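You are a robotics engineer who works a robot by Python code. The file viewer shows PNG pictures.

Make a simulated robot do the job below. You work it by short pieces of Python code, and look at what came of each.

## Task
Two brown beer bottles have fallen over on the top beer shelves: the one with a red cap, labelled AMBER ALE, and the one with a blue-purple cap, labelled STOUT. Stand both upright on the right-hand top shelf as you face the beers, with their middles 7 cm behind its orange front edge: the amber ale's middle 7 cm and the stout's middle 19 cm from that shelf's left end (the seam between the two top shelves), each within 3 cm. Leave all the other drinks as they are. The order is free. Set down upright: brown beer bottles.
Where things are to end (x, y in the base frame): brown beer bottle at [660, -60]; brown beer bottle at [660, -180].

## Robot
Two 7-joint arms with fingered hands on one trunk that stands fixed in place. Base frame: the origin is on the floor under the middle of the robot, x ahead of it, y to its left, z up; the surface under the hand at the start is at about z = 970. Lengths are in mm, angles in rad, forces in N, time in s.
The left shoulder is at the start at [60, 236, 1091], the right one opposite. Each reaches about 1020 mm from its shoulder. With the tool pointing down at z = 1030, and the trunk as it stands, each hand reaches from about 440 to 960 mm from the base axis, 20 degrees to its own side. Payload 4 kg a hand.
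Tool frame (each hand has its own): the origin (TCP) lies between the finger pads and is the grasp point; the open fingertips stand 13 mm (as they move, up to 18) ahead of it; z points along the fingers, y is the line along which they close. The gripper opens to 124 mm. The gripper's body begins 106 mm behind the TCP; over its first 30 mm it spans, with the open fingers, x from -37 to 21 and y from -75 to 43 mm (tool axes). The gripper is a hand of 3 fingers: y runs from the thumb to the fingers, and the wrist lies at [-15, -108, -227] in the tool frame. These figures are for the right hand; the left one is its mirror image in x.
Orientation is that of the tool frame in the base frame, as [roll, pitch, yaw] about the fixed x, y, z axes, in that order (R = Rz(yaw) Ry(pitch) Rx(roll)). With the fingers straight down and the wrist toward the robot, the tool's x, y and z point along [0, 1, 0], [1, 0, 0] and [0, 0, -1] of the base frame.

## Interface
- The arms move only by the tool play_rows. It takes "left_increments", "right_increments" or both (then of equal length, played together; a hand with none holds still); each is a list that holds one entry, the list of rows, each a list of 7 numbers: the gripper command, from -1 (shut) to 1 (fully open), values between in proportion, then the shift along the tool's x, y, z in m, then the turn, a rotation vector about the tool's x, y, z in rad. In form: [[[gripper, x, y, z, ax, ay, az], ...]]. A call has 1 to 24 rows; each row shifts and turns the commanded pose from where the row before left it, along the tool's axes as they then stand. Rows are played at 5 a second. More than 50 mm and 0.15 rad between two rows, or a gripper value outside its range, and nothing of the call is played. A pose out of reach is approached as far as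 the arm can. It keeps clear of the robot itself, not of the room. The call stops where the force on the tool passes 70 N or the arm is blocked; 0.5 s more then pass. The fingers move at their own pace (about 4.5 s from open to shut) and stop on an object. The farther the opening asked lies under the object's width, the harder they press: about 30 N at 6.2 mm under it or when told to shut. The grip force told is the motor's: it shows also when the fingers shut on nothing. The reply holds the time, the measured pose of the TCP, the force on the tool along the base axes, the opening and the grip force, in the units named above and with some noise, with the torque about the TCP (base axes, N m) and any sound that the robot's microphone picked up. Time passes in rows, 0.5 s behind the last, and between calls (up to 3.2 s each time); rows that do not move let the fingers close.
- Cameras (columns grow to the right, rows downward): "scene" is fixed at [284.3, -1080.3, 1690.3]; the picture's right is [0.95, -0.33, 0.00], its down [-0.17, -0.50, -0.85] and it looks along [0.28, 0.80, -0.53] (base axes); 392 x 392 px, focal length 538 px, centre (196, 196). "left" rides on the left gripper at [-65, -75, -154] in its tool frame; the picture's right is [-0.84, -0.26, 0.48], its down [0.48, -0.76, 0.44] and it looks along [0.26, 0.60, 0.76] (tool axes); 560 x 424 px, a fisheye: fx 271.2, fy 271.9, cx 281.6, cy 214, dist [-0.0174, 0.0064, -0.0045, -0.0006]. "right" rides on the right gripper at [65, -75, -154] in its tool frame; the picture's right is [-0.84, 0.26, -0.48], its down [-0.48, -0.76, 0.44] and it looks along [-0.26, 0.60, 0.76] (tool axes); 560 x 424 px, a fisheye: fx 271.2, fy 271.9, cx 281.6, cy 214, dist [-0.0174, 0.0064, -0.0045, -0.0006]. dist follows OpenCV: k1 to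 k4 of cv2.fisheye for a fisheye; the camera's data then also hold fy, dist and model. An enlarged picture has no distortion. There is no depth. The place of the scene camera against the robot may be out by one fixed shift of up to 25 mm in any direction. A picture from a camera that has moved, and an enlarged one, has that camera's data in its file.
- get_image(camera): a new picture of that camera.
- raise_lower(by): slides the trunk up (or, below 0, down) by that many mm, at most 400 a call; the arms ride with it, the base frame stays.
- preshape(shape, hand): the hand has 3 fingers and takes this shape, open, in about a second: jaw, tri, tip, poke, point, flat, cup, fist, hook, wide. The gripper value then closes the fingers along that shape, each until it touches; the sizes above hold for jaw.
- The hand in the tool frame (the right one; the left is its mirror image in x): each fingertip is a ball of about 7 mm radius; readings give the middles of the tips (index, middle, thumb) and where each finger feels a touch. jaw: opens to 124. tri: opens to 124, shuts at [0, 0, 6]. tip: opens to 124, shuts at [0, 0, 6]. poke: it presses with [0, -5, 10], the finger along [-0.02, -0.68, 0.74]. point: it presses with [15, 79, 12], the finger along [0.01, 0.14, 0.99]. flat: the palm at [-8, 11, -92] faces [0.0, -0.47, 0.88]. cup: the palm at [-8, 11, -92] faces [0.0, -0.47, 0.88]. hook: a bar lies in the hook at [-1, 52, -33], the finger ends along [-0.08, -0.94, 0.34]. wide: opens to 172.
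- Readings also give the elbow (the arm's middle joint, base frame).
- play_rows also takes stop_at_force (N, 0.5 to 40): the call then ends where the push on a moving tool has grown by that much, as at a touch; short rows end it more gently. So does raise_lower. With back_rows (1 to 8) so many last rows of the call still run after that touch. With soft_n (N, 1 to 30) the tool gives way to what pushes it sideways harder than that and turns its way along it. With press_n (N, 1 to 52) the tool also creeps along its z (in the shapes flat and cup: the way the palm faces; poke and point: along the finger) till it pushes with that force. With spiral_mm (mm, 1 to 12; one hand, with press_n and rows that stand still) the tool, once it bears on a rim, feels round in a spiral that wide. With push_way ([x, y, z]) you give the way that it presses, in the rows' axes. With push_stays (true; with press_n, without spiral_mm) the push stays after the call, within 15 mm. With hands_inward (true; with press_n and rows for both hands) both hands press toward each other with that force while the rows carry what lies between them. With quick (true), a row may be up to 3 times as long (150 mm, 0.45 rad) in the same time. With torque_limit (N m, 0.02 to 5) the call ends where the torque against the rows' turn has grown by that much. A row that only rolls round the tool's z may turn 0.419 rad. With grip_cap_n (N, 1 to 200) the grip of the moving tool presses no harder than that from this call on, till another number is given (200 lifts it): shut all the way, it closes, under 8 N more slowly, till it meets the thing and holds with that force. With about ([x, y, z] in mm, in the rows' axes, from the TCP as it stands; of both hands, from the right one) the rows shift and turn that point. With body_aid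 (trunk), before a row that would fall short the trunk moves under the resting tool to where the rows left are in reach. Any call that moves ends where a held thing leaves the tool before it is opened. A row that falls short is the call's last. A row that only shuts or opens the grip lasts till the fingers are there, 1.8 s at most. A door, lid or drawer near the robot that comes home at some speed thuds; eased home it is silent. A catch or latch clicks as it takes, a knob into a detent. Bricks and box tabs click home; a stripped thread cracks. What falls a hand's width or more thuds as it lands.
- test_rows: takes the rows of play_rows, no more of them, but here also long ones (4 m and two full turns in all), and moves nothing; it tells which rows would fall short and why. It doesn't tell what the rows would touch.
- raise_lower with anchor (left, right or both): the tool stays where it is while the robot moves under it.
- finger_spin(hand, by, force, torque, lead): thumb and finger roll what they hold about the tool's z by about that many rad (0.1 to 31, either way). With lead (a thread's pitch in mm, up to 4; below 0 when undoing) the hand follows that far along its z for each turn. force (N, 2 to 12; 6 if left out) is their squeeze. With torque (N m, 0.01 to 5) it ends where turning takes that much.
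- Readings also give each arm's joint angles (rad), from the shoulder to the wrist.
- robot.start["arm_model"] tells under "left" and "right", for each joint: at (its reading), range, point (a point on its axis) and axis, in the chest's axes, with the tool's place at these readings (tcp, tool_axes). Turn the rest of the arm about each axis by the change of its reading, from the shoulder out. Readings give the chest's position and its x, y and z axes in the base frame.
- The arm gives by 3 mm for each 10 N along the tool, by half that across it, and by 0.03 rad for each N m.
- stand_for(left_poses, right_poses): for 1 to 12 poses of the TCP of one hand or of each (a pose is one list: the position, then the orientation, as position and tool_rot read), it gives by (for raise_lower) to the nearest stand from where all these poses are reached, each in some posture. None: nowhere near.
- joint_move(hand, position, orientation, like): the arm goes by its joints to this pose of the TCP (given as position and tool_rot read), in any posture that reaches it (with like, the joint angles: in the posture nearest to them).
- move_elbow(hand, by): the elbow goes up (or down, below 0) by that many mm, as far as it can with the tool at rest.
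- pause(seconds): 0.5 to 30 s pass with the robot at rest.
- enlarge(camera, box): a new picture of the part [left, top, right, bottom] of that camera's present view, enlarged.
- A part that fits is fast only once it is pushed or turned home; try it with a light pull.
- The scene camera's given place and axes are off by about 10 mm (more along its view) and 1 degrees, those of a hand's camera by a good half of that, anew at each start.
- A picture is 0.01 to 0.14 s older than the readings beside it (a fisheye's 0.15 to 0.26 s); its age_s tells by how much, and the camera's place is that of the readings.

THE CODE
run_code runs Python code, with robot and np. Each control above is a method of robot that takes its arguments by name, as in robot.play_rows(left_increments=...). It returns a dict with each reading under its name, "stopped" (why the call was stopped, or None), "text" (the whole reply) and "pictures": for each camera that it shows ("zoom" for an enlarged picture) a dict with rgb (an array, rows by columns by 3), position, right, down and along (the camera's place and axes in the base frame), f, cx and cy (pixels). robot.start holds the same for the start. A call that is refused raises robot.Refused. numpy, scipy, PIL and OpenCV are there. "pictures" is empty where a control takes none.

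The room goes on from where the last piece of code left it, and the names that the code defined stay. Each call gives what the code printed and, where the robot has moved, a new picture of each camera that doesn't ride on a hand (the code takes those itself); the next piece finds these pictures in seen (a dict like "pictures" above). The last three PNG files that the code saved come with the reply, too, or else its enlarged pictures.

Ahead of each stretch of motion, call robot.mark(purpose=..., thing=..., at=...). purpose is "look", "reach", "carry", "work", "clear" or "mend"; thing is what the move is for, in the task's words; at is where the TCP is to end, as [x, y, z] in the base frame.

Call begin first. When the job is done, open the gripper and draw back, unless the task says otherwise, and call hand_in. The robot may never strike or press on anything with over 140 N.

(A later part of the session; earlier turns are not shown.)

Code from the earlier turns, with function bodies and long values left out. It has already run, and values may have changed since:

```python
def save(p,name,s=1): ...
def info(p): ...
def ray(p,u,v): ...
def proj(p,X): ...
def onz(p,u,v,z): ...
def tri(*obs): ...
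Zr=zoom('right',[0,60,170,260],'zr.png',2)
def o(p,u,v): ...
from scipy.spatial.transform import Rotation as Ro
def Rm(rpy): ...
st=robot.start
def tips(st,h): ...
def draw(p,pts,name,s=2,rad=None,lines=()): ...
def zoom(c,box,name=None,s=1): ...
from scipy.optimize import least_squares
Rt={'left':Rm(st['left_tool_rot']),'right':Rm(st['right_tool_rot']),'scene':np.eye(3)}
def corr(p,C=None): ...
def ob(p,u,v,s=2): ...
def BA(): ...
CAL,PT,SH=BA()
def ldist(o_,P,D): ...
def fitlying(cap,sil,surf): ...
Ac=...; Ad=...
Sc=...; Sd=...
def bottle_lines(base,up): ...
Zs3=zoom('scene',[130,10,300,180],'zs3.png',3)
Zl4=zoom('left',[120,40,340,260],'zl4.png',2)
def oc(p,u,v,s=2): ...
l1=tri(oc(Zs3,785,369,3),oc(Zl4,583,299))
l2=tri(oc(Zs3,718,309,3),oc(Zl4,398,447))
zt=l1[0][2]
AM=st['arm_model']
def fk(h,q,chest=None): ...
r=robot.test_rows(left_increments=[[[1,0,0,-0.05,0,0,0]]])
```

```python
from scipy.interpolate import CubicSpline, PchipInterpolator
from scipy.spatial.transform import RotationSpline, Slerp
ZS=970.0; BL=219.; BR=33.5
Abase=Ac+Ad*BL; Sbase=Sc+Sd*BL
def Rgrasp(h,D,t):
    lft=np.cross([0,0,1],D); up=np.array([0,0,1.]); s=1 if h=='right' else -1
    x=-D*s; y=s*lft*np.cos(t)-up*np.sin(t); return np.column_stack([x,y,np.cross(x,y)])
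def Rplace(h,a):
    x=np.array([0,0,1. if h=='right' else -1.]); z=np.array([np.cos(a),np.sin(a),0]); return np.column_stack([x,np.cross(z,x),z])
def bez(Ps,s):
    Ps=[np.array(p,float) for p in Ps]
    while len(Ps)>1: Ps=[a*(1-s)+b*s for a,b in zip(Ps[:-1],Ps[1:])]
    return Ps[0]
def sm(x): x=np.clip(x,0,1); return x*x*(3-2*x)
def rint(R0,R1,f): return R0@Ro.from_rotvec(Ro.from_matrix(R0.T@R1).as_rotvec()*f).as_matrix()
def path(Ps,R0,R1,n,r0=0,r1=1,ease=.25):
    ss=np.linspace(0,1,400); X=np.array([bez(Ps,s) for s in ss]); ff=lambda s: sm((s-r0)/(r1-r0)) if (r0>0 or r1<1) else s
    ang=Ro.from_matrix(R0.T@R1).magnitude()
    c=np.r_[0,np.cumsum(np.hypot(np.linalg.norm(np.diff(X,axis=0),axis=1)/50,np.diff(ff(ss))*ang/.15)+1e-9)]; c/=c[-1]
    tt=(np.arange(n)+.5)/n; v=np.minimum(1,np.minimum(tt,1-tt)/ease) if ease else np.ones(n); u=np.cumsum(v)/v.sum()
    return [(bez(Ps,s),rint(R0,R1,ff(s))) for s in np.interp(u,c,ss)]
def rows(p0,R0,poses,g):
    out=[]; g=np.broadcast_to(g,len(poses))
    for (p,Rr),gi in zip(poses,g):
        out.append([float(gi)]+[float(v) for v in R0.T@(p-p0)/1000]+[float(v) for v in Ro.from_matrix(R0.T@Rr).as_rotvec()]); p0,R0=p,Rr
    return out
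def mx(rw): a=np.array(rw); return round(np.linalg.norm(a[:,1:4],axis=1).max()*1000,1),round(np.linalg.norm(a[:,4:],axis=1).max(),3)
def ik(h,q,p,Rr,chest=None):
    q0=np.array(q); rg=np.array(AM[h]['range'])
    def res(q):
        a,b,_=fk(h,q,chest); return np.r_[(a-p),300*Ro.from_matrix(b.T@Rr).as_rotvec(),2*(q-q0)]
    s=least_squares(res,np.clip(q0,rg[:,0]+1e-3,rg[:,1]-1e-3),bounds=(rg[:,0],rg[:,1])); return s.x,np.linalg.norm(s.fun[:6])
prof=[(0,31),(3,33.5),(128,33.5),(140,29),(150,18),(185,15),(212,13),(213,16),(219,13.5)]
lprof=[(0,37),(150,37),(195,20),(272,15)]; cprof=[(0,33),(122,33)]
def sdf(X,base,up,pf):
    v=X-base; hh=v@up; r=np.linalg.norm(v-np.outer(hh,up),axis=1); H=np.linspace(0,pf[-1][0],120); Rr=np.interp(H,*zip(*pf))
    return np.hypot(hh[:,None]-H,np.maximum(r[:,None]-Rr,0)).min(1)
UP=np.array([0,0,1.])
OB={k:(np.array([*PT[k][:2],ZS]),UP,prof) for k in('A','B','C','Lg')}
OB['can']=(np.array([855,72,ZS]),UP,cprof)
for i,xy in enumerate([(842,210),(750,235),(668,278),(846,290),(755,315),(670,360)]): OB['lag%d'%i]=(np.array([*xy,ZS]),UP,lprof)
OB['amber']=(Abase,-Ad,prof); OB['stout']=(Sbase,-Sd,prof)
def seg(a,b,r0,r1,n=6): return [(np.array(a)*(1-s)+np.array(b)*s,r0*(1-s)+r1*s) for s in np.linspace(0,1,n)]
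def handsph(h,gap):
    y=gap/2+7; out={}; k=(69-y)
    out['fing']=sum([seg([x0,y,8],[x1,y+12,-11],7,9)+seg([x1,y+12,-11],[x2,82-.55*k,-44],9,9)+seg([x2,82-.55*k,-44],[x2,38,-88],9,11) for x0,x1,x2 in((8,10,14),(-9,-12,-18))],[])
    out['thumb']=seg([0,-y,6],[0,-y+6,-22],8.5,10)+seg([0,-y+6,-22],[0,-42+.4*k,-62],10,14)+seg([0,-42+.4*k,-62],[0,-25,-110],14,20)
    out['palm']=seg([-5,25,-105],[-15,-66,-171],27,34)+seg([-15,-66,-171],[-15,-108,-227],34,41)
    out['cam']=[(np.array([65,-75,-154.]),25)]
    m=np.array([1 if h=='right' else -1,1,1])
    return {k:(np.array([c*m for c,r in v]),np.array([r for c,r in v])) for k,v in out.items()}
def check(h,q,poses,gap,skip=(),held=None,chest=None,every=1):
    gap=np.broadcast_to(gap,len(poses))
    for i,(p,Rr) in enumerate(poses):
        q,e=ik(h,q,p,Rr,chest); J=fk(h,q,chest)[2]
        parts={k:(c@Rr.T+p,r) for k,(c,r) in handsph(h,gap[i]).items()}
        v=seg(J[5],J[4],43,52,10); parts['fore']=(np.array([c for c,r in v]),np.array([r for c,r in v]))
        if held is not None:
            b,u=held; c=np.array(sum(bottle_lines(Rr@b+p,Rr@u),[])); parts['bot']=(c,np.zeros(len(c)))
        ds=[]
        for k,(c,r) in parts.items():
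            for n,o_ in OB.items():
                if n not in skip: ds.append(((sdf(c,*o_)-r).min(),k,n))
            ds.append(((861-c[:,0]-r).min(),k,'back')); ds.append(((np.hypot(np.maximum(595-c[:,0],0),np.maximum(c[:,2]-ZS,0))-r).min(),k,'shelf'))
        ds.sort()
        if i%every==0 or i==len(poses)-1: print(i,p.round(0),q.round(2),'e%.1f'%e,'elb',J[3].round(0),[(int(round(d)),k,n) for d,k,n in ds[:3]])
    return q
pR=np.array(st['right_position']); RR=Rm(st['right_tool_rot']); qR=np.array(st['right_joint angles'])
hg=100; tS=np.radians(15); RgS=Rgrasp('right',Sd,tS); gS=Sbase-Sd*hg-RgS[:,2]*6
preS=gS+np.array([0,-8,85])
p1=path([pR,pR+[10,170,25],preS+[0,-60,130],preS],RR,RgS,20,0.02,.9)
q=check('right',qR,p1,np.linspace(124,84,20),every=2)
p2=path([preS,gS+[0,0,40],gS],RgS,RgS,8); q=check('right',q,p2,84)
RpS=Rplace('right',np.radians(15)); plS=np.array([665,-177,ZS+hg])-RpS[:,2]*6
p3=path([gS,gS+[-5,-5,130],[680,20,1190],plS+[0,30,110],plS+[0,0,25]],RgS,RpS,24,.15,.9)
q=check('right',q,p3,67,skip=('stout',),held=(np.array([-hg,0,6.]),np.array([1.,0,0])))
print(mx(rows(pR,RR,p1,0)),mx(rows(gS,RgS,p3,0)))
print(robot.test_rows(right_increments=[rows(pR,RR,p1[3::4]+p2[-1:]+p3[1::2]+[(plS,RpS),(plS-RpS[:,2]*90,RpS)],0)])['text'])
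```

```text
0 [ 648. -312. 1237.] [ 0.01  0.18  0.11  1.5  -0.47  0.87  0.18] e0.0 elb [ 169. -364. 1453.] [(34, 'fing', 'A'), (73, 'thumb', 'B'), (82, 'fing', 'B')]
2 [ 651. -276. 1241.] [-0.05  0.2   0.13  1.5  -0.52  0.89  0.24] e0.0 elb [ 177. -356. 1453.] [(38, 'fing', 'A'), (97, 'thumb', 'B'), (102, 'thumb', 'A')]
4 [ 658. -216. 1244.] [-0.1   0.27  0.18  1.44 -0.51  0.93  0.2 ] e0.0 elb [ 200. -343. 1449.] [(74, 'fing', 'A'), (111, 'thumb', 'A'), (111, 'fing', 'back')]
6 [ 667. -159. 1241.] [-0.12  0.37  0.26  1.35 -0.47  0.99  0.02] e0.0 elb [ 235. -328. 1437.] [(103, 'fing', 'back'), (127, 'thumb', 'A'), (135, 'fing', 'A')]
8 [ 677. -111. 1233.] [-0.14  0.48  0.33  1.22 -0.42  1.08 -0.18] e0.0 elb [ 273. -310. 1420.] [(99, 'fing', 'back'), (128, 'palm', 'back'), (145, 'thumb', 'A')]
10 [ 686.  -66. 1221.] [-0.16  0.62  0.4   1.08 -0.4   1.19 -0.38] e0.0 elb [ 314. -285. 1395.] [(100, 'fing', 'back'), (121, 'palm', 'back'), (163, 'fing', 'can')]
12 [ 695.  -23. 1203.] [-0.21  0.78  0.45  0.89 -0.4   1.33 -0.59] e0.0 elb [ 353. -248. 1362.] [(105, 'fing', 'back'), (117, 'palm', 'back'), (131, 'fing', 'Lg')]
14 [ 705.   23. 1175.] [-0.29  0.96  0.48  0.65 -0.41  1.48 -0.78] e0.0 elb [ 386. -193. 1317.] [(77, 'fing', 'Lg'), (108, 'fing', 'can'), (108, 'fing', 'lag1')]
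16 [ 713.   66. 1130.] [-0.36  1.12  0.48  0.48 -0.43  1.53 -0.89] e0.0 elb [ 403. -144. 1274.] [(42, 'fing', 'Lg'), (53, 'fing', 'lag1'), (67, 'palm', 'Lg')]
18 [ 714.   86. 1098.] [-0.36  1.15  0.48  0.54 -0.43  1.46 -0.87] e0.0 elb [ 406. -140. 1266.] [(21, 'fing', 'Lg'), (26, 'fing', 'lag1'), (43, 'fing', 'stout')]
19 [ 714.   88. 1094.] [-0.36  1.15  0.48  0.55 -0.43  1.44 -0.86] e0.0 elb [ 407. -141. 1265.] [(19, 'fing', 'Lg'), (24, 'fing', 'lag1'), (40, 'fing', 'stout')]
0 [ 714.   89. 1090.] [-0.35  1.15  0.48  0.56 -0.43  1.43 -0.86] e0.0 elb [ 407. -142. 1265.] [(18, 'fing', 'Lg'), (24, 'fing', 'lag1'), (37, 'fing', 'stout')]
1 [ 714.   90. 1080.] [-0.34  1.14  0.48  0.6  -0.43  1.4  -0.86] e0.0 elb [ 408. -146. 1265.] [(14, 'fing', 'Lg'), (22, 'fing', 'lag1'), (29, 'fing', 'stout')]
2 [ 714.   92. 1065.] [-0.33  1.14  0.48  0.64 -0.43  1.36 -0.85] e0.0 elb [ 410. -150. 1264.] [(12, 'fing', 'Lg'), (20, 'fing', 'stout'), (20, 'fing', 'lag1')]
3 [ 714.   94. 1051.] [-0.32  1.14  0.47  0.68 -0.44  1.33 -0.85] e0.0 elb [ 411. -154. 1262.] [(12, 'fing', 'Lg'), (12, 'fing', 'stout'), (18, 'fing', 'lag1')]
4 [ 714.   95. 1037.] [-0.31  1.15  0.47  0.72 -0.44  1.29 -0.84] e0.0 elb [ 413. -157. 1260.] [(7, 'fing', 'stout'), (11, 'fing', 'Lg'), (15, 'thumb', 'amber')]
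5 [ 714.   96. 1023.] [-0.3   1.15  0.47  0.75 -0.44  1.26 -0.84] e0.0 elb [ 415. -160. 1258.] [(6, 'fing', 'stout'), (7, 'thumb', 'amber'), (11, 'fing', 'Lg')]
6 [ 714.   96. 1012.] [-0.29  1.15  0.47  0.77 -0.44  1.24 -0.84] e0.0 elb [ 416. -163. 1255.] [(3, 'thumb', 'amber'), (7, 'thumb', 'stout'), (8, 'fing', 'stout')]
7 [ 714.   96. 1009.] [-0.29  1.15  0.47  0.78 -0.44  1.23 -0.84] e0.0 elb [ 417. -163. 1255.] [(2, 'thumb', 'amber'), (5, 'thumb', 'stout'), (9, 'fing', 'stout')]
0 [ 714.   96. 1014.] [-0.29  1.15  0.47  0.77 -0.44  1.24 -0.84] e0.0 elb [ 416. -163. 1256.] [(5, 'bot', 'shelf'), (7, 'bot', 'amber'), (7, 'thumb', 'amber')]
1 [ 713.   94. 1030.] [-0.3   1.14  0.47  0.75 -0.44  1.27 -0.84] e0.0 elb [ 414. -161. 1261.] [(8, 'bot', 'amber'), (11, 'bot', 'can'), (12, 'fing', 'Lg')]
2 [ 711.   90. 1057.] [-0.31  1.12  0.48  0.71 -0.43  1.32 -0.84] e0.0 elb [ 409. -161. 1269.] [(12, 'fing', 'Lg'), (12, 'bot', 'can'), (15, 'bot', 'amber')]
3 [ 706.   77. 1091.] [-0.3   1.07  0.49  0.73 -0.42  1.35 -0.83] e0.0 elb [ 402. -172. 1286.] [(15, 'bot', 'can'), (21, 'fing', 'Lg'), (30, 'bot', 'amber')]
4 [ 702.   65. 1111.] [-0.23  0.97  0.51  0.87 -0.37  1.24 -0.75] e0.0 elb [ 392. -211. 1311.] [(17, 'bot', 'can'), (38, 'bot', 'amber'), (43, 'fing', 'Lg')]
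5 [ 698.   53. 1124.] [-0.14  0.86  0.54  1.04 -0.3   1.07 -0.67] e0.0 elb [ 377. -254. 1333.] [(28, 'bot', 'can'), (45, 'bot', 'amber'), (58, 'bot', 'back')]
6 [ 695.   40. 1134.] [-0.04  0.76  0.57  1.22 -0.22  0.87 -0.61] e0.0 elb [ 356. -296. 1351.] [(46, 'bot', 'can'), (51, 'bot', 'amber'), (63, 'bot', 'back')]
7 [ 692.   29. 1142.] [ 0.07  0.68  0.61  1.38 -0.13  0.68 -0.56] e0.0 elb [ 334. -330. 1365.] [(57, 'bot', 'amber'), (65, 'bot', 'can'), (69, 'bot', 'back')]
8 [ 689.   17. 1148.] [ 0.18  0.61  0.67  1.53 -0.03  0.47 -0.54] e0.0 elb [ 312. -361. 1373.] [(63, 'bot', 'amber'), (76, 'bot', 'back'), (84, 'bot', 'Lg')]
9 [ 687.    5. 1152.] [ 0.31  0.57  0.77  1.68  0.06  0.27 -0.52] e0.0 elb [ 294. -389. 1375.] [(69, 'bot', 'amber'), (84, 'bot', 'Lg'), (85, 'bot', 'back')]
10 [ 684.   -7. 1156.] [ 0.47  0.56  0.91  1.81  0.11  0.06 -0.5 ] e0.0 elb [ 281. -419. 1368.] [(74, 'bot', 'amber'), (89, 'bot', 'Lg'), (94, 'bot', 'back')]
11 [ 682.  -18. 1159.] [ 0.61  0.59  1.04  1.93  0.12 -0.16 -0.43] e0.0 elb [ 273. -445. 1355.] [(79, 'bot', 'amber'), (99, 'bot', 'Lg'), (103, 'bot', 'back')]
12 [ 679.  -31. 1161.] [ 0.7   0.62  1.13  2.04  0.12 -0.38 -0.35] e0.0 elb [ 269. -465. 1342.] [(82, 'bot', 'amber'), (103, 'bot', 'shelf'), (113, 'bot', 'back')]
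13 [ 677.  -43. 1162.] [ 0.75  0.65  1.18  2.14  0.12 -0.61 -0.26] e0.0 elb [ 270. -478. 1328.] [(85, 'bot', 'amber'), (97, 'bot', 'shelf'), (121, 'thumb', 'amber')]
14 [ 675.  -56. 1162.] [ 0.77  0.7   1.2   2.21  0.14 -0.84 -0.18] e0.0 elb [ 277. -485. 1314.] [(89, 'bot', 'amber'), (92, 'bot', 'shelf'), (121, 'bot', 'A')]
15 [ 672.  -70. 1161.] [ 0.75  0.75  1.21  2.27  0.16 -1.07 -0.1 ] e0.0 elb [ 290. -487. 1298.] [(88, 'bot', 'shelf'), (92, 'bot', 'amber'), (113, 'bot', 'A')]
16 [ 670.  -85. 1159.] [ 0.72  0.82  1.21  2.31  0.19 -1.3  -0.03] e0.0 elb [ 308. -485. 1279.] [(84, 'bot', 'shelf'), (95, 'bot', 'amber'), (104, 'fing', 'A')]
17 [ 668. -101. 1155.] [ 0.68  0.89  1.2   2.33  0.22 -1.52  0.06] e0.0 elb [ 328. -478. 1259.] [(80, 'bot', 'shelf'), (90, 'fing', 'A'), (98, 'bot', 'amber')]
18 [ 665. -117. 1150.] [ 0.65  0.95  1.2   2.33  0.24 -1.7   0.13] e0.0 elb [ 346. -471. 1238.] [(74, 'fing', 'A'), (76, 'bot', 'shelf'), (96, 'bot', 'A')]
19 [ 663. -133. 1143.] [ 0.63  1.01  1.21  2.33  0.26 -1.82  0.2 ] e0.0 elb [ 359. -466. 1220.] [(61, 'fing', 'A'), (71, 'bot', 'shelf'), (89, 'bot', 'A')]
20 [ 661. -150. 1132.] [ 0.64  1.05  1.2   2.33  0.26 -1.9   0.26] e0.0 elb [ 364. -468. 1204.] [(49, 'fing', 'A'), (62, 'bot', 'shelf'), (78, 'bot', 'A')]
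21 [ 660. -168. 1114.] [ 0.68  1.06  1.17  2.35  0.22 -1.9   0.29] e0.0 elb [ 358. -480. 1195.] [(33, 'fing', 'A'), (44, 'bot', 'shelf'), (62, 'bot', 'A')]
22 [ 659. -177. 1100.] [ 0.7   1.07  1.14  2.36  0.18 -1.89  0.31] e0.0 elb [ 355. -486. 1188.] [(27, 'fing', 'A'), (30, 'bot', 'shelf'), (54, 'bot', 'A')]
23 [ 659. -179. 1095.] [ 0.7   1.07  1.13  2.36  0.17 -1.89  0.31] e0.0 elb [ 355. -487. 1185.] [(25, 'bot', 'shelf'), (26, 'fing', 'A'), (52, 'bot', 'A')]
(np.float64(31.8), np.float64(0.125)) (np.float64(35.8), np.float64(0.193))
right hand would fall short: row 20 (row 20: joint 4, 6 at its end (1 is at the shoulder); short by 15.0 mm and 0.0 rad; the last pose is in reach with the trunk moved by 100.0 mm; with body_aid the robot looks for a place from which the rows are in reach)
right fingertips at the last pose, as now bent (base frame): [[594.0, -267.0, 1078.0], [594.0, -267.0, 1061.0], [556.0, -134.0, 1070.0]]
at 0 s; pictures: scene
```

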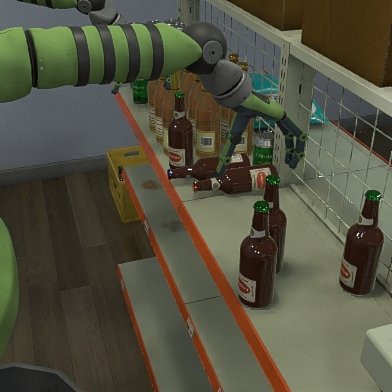

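```python
pL=np.array(st['left_position']); RL=Rm(st['left_tool_rot']); qL=np.array(st['left_joint angles'])
OB0=dict(OB); OB['stout']=(np.array([665,-177,ZS]),UP,prof)
hA=95
for t,a in((0,-25),):
    RgA=Rgrasp('left',Ad,np.radians(t)); gA=Abase-Ad*hA-RgA[:,2]*6; preA=gA+[-10,0,75]
    a1=path([pL,pL+[-10,-130,40],preA+[-70,0,150],preA],RL,RgA,20,0.02,.9)
    q=check('left',qL,a1,np.linspace(124,92,20),every=2)
    a2=path([preA,gA+[0,0,40],gA],RgA,RgA,6); q=check('left',q,a2,92,every=2)
    RpA=Rplace('left',np.radians(a)); plA=np.array([665,-57,ZS+hA])-RpA[:,2]*6
    a3=path([gA,gA+[-15,0,110],plA+[20,15,110],plA+[0,0,25]],RgA,RpA,24,.15,.9)
    q=check('left',q,a3,67,skip=('amber',),held=(np.array([hA,0,6.]),np.array([-1.,0,0])),every=2)
    print(robot.test_rows(left_increments=[rows(pL,RL,a1[3::4]+a2[-1:]+a3[1::2]+[(plA,RpA),(plA-RpA[:,2]*50+[0,0,20],RpA),(plA-RpA[:,2]*80+[0,0,150],RpA)],0)])['text'])
print('right')
RgA_=Rgrasp('right',Ad,0); RpA_=Rplace('right',np.radians(5))
print(robot.test_rows(right_increments=[rows(pR,RR,[(preA,RgA_),(gA,RgA_)]+path([gA,gA+[-15,0,110],plA+[20,15,110],plA+[0,0,25]],RgA_,RpA_,12,.15,.9)+[(plA,RpA_),(plA-RpA_[:,2]*50+[0,0,20],RpA_),(plA-RpA_[:,2]*80+[0,0,150],RpA_)],0)])['text'])
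OB=OB0
```

```text
0 [ 559.  213. 1208.] [-0.23  0.02  0.08  1.86 -0.67  0.8   0.55] e0.0 elb [ 104.  360. 1468.] [(15, 'fing', 'Lg'), (31, 'fing', 'lag2'), (84, 'fing', 'lag1')]
2 [ 561.  180. 1218.] [-0.27  0.05  0.11  1.83 -0.67  0.83  0.58] e0.0 elb [ 114.  353. 1469.] [(19, 'fing', 'Lg'), (65, 'fing', 'lag2'), (92, 'fing', 'lag1')]
4 [ 572.  139. 1225.] [-0.27  0.11  0.16  1.76 -0.56  0.81  0.37] e0.0 elb [ 137.  345. 1467.] [(49, 'fing', 'Lg'), (115, 'fing', 'lag1'), (119, 'fing', 'lag2')]
6 [ 590.  106. 1226.] [-0.21  0.19  0.22  1.66 -0.37  0.8   0.02] e0.0 elb [ 169.  338. 1461.] [(91, 'fing', 'Lg'), (117, 'thumb', 'Lg'), (141, 'palm', 'Lg')]
8 [ 611.   81. 1222.] [-0.12  0.3   0.32  1.54 -0.21  0.86 -0.33] e0.0 elb [ 210.  334. 1448.] [(95, 'thumb', 'Lg'), (128, 'fing', 'Lg'), (152, 'palm', 'Lg')]
10 [ 634.   61. 1214.] [-0.05  0.44  0.42  1.39 -0.12  0.97 -0.63] e0.0 elb [ 259.  330. 1424.] [(76, 'thumb', 'Lg'), (151, 'fing', 'stout'), (152, 'thumb', 'lag2')]
12 [ 660.   43. 1198.] [-0.03  0.6   0.49  1.2  -0.1   1.13 -0.88] e0.0 elb [ 313.  316. 1389.] [(70, 'thumb', 'Lg'), (127, 'fing', 'stout'), (143, 'thumb', 'lag1')]
14 [ 694.   26. 1170.] [-0.06  0.81  0.53  0.93 -0.12  1.33 -1.1 ] e0.0 elb [ 369.  285. 1339.] [(90, 'thumb', 'Lg'), (108, 'fing', 'stout'), (112, 'fore', 'back')]
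16 [ 732.   16. 1122.] [-0.11  1.01  0.53  0.68 -0.15  1.46 -1.24] e0.0 elb [ 410.  245. 1282.] [(62, 'fore', 'back'), (64, 'palm', 'back'), (80, 'thumb', 'can')]
18 [ 750.   14. 1089.] [-0.11  1.09  0.52  0.59 -0.16  1.46 -1.28] e0.0 elb [ 424.  232. 1255.] [(43, 'fore', 'back'), (45, 'palm', 'back'), (53, 'thumb', 'amber')]
19 [ 752.   14. 1084.] [-0.11  1.1   0.52  0.58 -0.16  1.46 -1.28] e0.0 elb [ 425.  231. 1252.] [(41, 'fore', 'back'), (43, 'palm', 'back'), (49, 'thumb', 'amber')]
0 [ 754.   14. 1079.] [-0.11  1.11  0.52  0.58 -0.16  1.46 -1.29] e0.0 elb [ 426.  231. 1250.] [(40, 'fore', 'back'), (42, 'palm', 'back'), (45, 'thumb', 'amber')]
2 [ 760.   14. 1047.] [-0.09  1.13  0.51  0.62 -0.17  1.41 -1.31] e0.0 elb [ 431.  235. 1238.] [(23, 'thumb', 'amber'), (24, 'fing', 'amber'), (33, 'fore', 'back')]
4 [ 762.   14. 1015.] [-0.06  1.15  0.51  0.68 -0.17  1.34 -1.33] e0.0 elb [ 434.  243. 1229.] [(10, 'fore', 'Lg'), (11, 'thumb', 'amber'), (13, 'fing', 'amber')]
5 [ 762.   14. 1009.] [-0.05  1.15  0.51  0.69 -0.17  1.33 -1.34] e0.0 elb [ 435.  244. 1228.] [(6, 'fore', 'Lg'), (9, 'thumb', 'amber'), (13, 'fing', 'amber')]
0 [ 762.   14. 1014.] [-0.06  1.14  0.51  0.68 -0.17  1.34 -1.33] e0.0 elb [ 434.  244. 1230.] [(0, 'bot', 'can'), (2, 'bot', 'back'), (5, 'bot', 'shelf')]
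2 [ 753.   11. 1052.] [-0.08  1.1   0.52  0.67 -0.16  1.38 -1.3 ] e0.0 elb [ 427.  241. 1248.] [(4, 'bot', 'can'), (10, 'bot', 'back'), (40, 'fore', 'back')]
4 [ 741.    4. 1085.] [ 0.    0.99  0.57  0.86 -0.06  1.22 -1.19] e0.0 elb [ 411.  282. 1276.] [(6, 'bot', 'can'), (24, 'bot', 'back'), (40, 'fore', 'lag2')]
6 [ 731.   -2. 1102.] [ 0.16  0.88  0.66  1.15  0.12  0.91 -1.11] e0.0 elb [ 385.  342. 1297.] [(13, 'bot', 'can'), (14, 'fore', 'lag1'), (16, 'fore', 'lag2')]
8 [ 723.   -8. 1113.] [ 0.36  0.82  0.81  1.43  0.32  0.56 -1.12] e0.0 elb [ 360.  399. 1298.] [(-2, 'fore', 'lag2'), (5, 'palm', 'Lg'), (8, 'fore', 'Lg')]
10 [ 715.  -14. 1121.] [ 0.6   0.92  1.11  1.69  0.45  0.15 -1.17] e0.0 elb [ 350.  460. 1250.] [(-23, 'palm', 'Lg'), (-13, 'fore', 'Lg'), (24, 'fore', 'lag2')]
12 [ 707.  -19. 1127.] [ 0.75  1.21  1.4   1.91  0.34 -0.33 -1.11] e0.0 elb [ 359.  496. 1140.] [(24, 'palm', 'Lg'), (39, 'fore', 'Lg'), (50, 'bot', 'can')]
14 [ 699.  -25. 1130.] [ 0.76  1.47  1.52  2.07  0.12 -0.78 -0.95] e0.0 elb [ 375.  477. 1042.] [(60, 'palm', 'Lg'), (64, 'bot', 'stout'), (65, 'bot', 'shelf')]
16 [ 691.  -31. 1131.] [ 0.67  1.68  1.54  2.15 -0.1  -1.21 -0.8 ] e0.0 elb [395. 422. 978.] [(61, 'bot', 'shelf'), (78, 'thumb', 'stout'), (81, 'bot', 'stout')]
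18 [ 681.  -38. 1128.] [ 0.52  1.82  1.56  2.14 -0.29 -1.58 -0.66] e0.0 elb [414. 349. 943.] [(59, 'bot', 'shelf'), (65, 'thumb', 'stout'), (82, 'bot', 'stout')]
20 [ 672.  -45. 1120.] [ 0.4   1.91  1.57  2.09 -0.42 -1.81 -0.57] e0.0 elb [421. 293. 929.] [(54, 'bot', 'shelf'), (55, 'thumb', 'stout'), (66, 'bot', 'stout')]
22 [ 661.  -54. 1095.] [ 0.38  1.96  1.52  2.09 -0.48 -1.87 -0.52] e0.0 elb [416. 279. 913.] [(30, 'bot', 'shelf'), (44, 'thumb', 'stout'), (54, 'bot', 'stout')]
23 [ 660.  -54. 1090.] [ 0.39  1.96  1.51  2.09 -0.49 -1.87 -0.52] e0.0 elb [414. 279. 911.] [(25, 'bot', 'shelf'), (43, 'thumb', 'stout'), (53, 'bot', 'stout')]
every row is in reach
left fingertips at the last pose, as now bent (base frame): [[620.0, 40.0, 1224.0], [620.0, 40.0, 1207.0], [559.0, -84.0, 1216.0]]
right
every row is in reach
right fingertips at the last pose, as now bent (base frame): [[590.0, -130.0, 1223.0], [590.0, -130.0, 1206.0], [575.0, 7.0, 1215.0]]
at 0 s; pictures: scene
```

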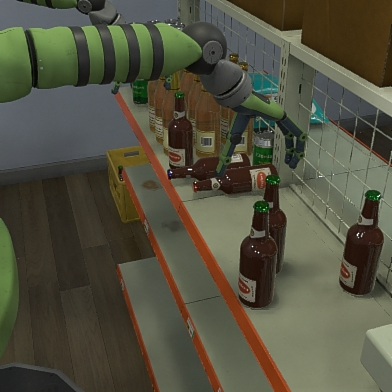

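```python
def G(gap): return -1+2*np.asarray(gap)/124
cur={'p':pR.copy(),'R':RR.copy()}; LOG=[]
def show(r):
    print(r['stopped']); print('\n'.join(l for l in r['text'].split('\n') if not l.startswith('left_') or l.startswith('left_position')))
def play(poses,g,**kw):
    global last
    rw=rows(cur['p'],cur['R'],poses,g); print('max step',mx(rw))
    r=robot.play_rows(right_increments=[rw],**kw); last=r; LOG.append(r)
    cur['p'],cur['R']=poses[-1][0].copy(),poses[-1][1].copy(); show(r)
    print('err',(np.array(r['right_position'])-cur['p']).round(1),Ro.from_matrix(Rm(r['right_tool_rot'])@cur['R'].T).as_rotvec().round(3))
    return r
def tag(p,c):
    p['cam']=c; p['Rt']=np.eye(3) if c=='scene' else Rm(last[c+'_tool_rot']); return p
def pic(c): return tag(robot.get_image(camera=c)['pictures'][c],c)
def zm(c,box): return tag(zoom(c,box),c)
tS=np.radians(17); RgS=Rgrasp('right',Sd,tS); gS=Sbase-Sd*hg-RgS[:,2]*6
preS=gS+np.array([0,-3,68])
p1=path([pR,pR+[10,190,25],preS+[0,-50,120],preS],RR,RgS,20,0.02,.9)
q=check('right',qR,p1,np.linspace(124,82,20),every=3)
robot.mark(purpose='reach',thing='brown beer bottle (stout)',at=[float(v) for v in gS.round()])
r=play(p1,G(np.interp(np.arange(20),[0,3,16],[124,124,82])))
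R1=pic('right'); L1=pic('left')
ln=bottle_lines(Abase,-Ad)+bottle_lines(Sbase,-Sd)
draw(corr(R1),tips(r,'right'),'a.png',2,7,ln); draw(corr(L1),tips(r,'right'),'b.png',2,7,ln)
```

```text
0 [ 648. -312. 1237.] [ 0.01  0.18  0.11  1.5  -0.47  0.87  0.18] e0.0 elb [ 169. -364. 1453.] [(34, 'fing', 'A'), (73, 'thumb', 'B'), (82, 'fing', 'B')]
3 [ 653. -245. 1242.] [-0.08  0.23  0.15  1.48 -0.54  0.91  0.26] e0.0 elb [ 186. -349. 1452.] [(49, 'fing', 'A'), (105, 'thumb', 'A'), (117, 'fing', 'back')]
6 [ 667. -151. 1235.] [-0.14  0.37  0.25  1.36 -0.49  0.99  0.07] e0.0 elb [ 236. -324. 1438.] [(104, 'fing', 'back'), (132, 'thumb', 'A'), (137, 'palm', 'back')]
9 [ 681.  -78. 1218.] [-0.17  0.56  0.36  1.17 -0.44  1.12 -0.23] e0.0 elb [ 296. -293. 1407.] [(99, 'fing', 'back'), (124, 'palm', 'back'), (164, 'fing', 'amber')]
12 [ 695.  -13. 1189.] [-0.23  0.79  0.45  0.91 -0.43  1.31 -0.54] e0.0 elb [ 355. -241. 1360.] [(104, 'fing', 'back'), (116, 'palm', 'back'), (118, 'fing', 'Lg')]
15 [ 709.   53. 1138.] [-0.35  1.08  0.48  0.55 -0.45  1.52 -0.84] e0.0 elb [ 399. -156. 1287.] [(50, 'fing', 'Lg'), (67, 'fing', 'lag1'), (72, 'fing', 'stout')]
18 [ 714.   91. 1081.] [-0.37  1.18  0.47  0.52 -0.46  1.46 -0.86] e0.0 elb [ 408. -130. 1256.] [(13, 'fing', 'Lg'), (20, 'fing', 'lag1'), (29, 'fing', 'stout')]
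19 [ 714.   93. 1077.] [-0.37  1.18  0.47  0.53 -0.46  1.45 -0.86] e0.0 elb [ 409. -131. 1255.] [(12, 'fing', 'Lg'), (19, 'fing', 'lag1'), (27, 'fing', 'stout')]
max step (np.float64(33.5), np.float64(0.125))
None
clock: 5.4
left_position: [560.8, 218.6, 1207.0]
right_position: [713.5, 93.7, 1076.5]
right_tool_rot: [-2.845, 0.002, 3.024]
right_contact_force: [0.2, -0.4, -0.1]
right_moment: [0.01, 0.01, -0.01]
right_finger_gap: 79.9
right_gripper_force: 0.1
right_shape: jaw
right_fingertips: [[8.2, 48.1, 4.8], [-10.0, 48.2, 4.6], [-0.2, -47.0, 4.8]]
right_joint angles: [-0.368, 1.152, 0.45, 0.586, -0.442, 1.417, -0.845]
right_elbow: [408.5, -139.7, 1265.3]
right joints allow a turn about the tool's z of: [1.571, 0.0]
trunk travel left (down, up): [-454.0, 136.0]
chest position: [3.4, 1.3, 1091.2]
chest axes: [[1.0, 0.0, -0.0022], [0.0, 1.0, -0.0008], [0.0022, 0.0008, 1.0]]
err [-0.7  0.5 -0.1] [-0.    -0.002 -0.002]
at 5 s; pictures: scene, a.png, b.png
```

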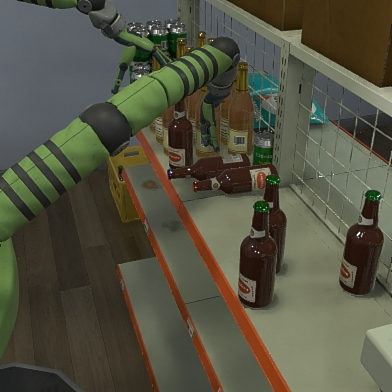

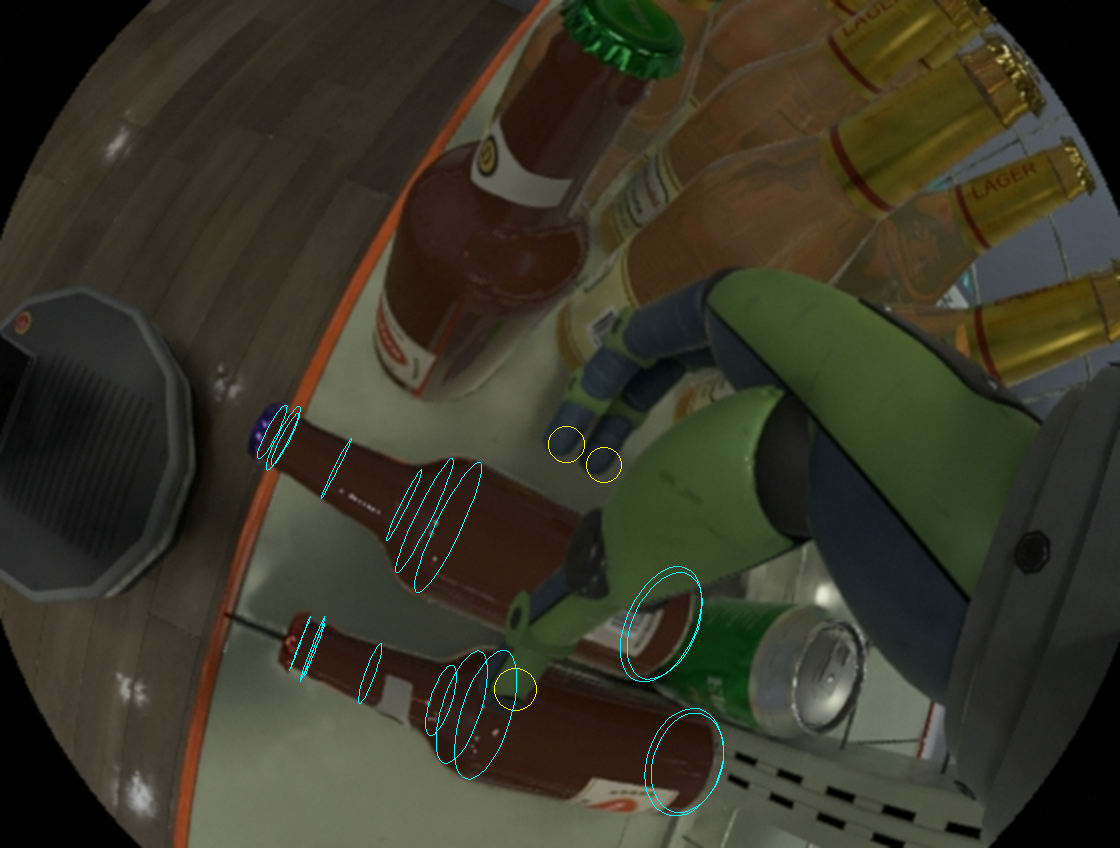

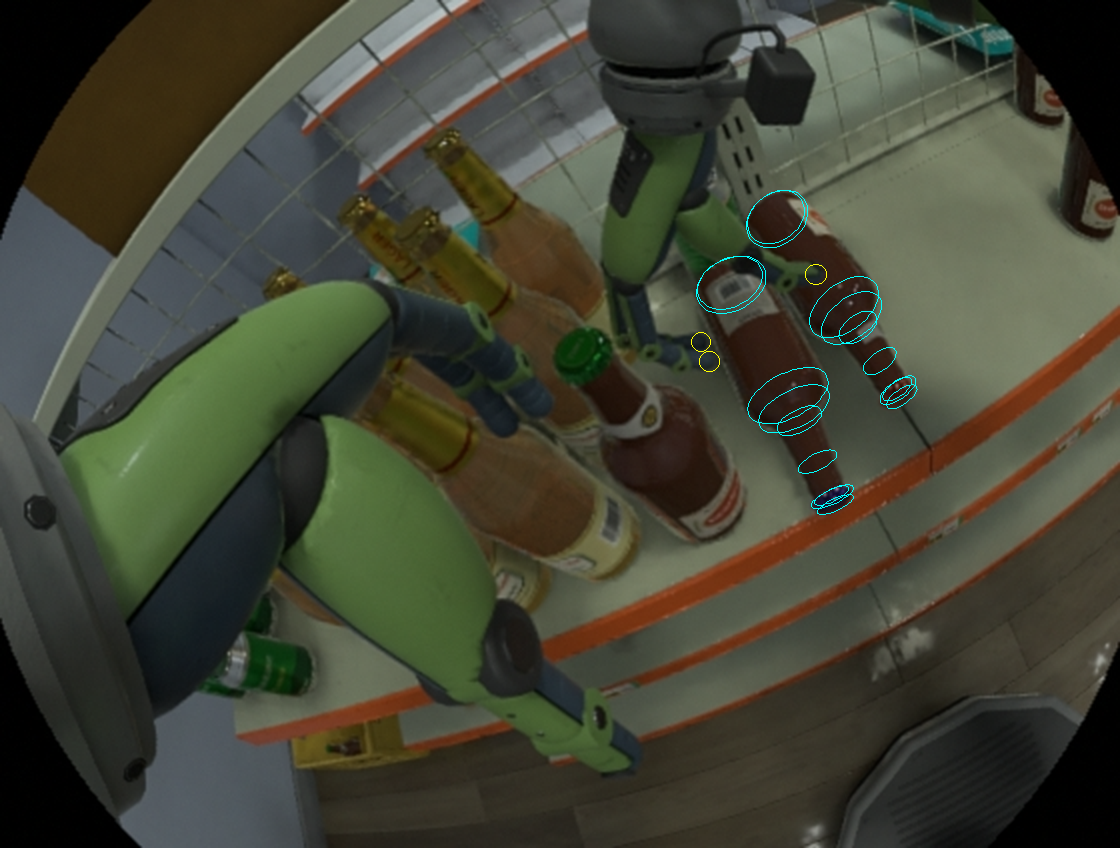

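```python
r1=last
R1a=zm('right',[105,180,285,360]); R1b=zm('right',[270,255,440,424]); L1a=zm('left',[305,85,475,265]); S1a=zm('scene',[160,105,270,215])
draw(corr(R1a),tips(r1,'right'),'a.png',2,7); draw(corr(R1b),[],'b.png',2,7); draw(corr(L1a),tips(r1,'right'),'c.png',2,7)
for p in (R1,R1a,L1,L1a): print(p['position'],p['along'])
```

```text
[ 643.3   74.9 1244.6] [ 0.2988  0.3158 -0.9005]
[ 643.3   74.9 1244.6] [ 0.2988  0.3158 -0.9005]
[ 485.1  155.2 1361.7] [ 0.5971  0.2534 -0.7611]
[ 485.1  155.2 1361.7] [ 0.5971  0.2534 -0.7611]
at 5 s; pictures: a.png, b.png, c.png
```

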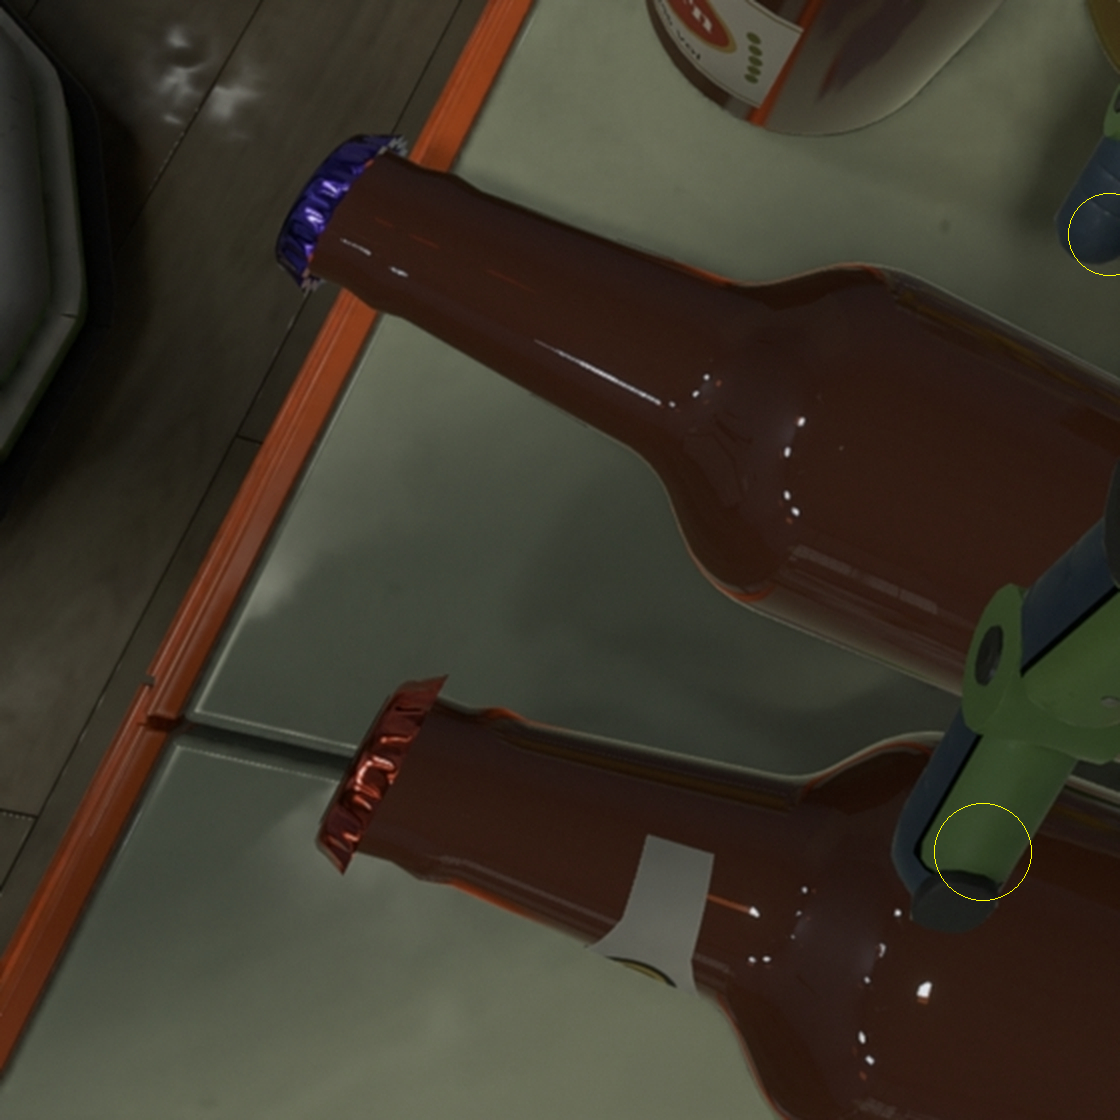

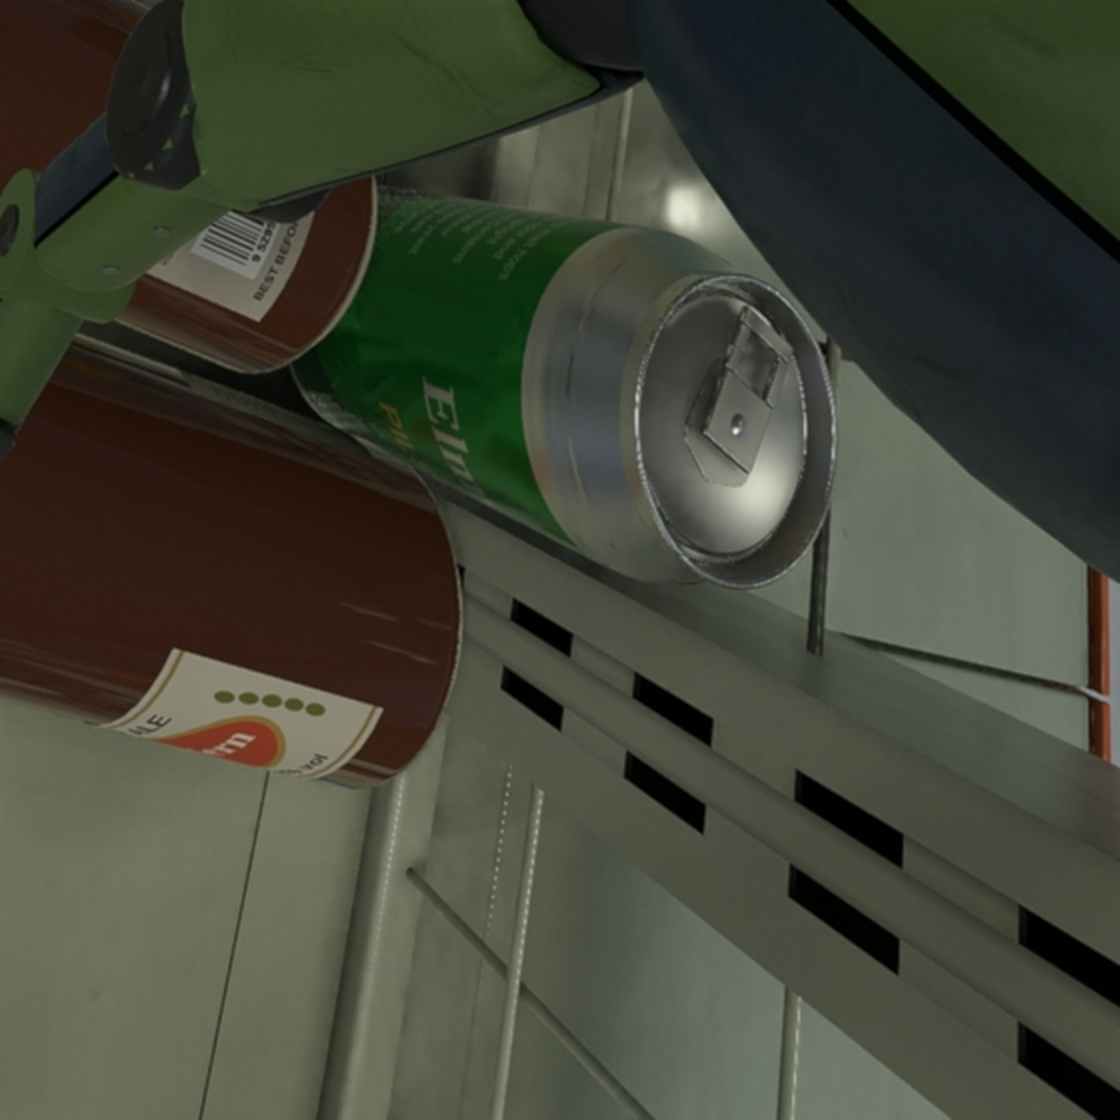

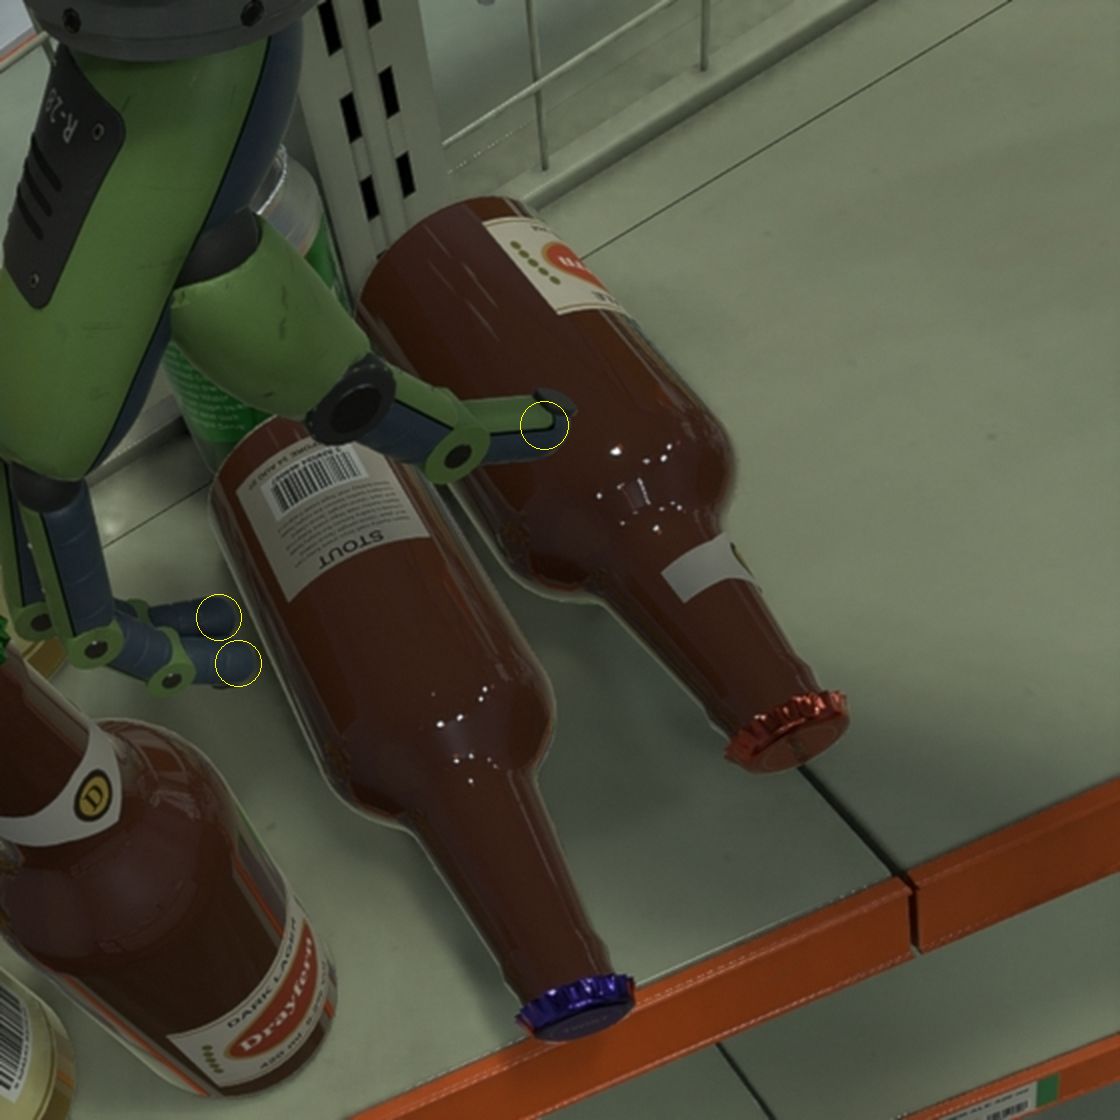

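```python
draw(corr(S1a),tips(r1,'right'),'d.png',3,7)
```

```text
at 5 s; pictures: d.png
```

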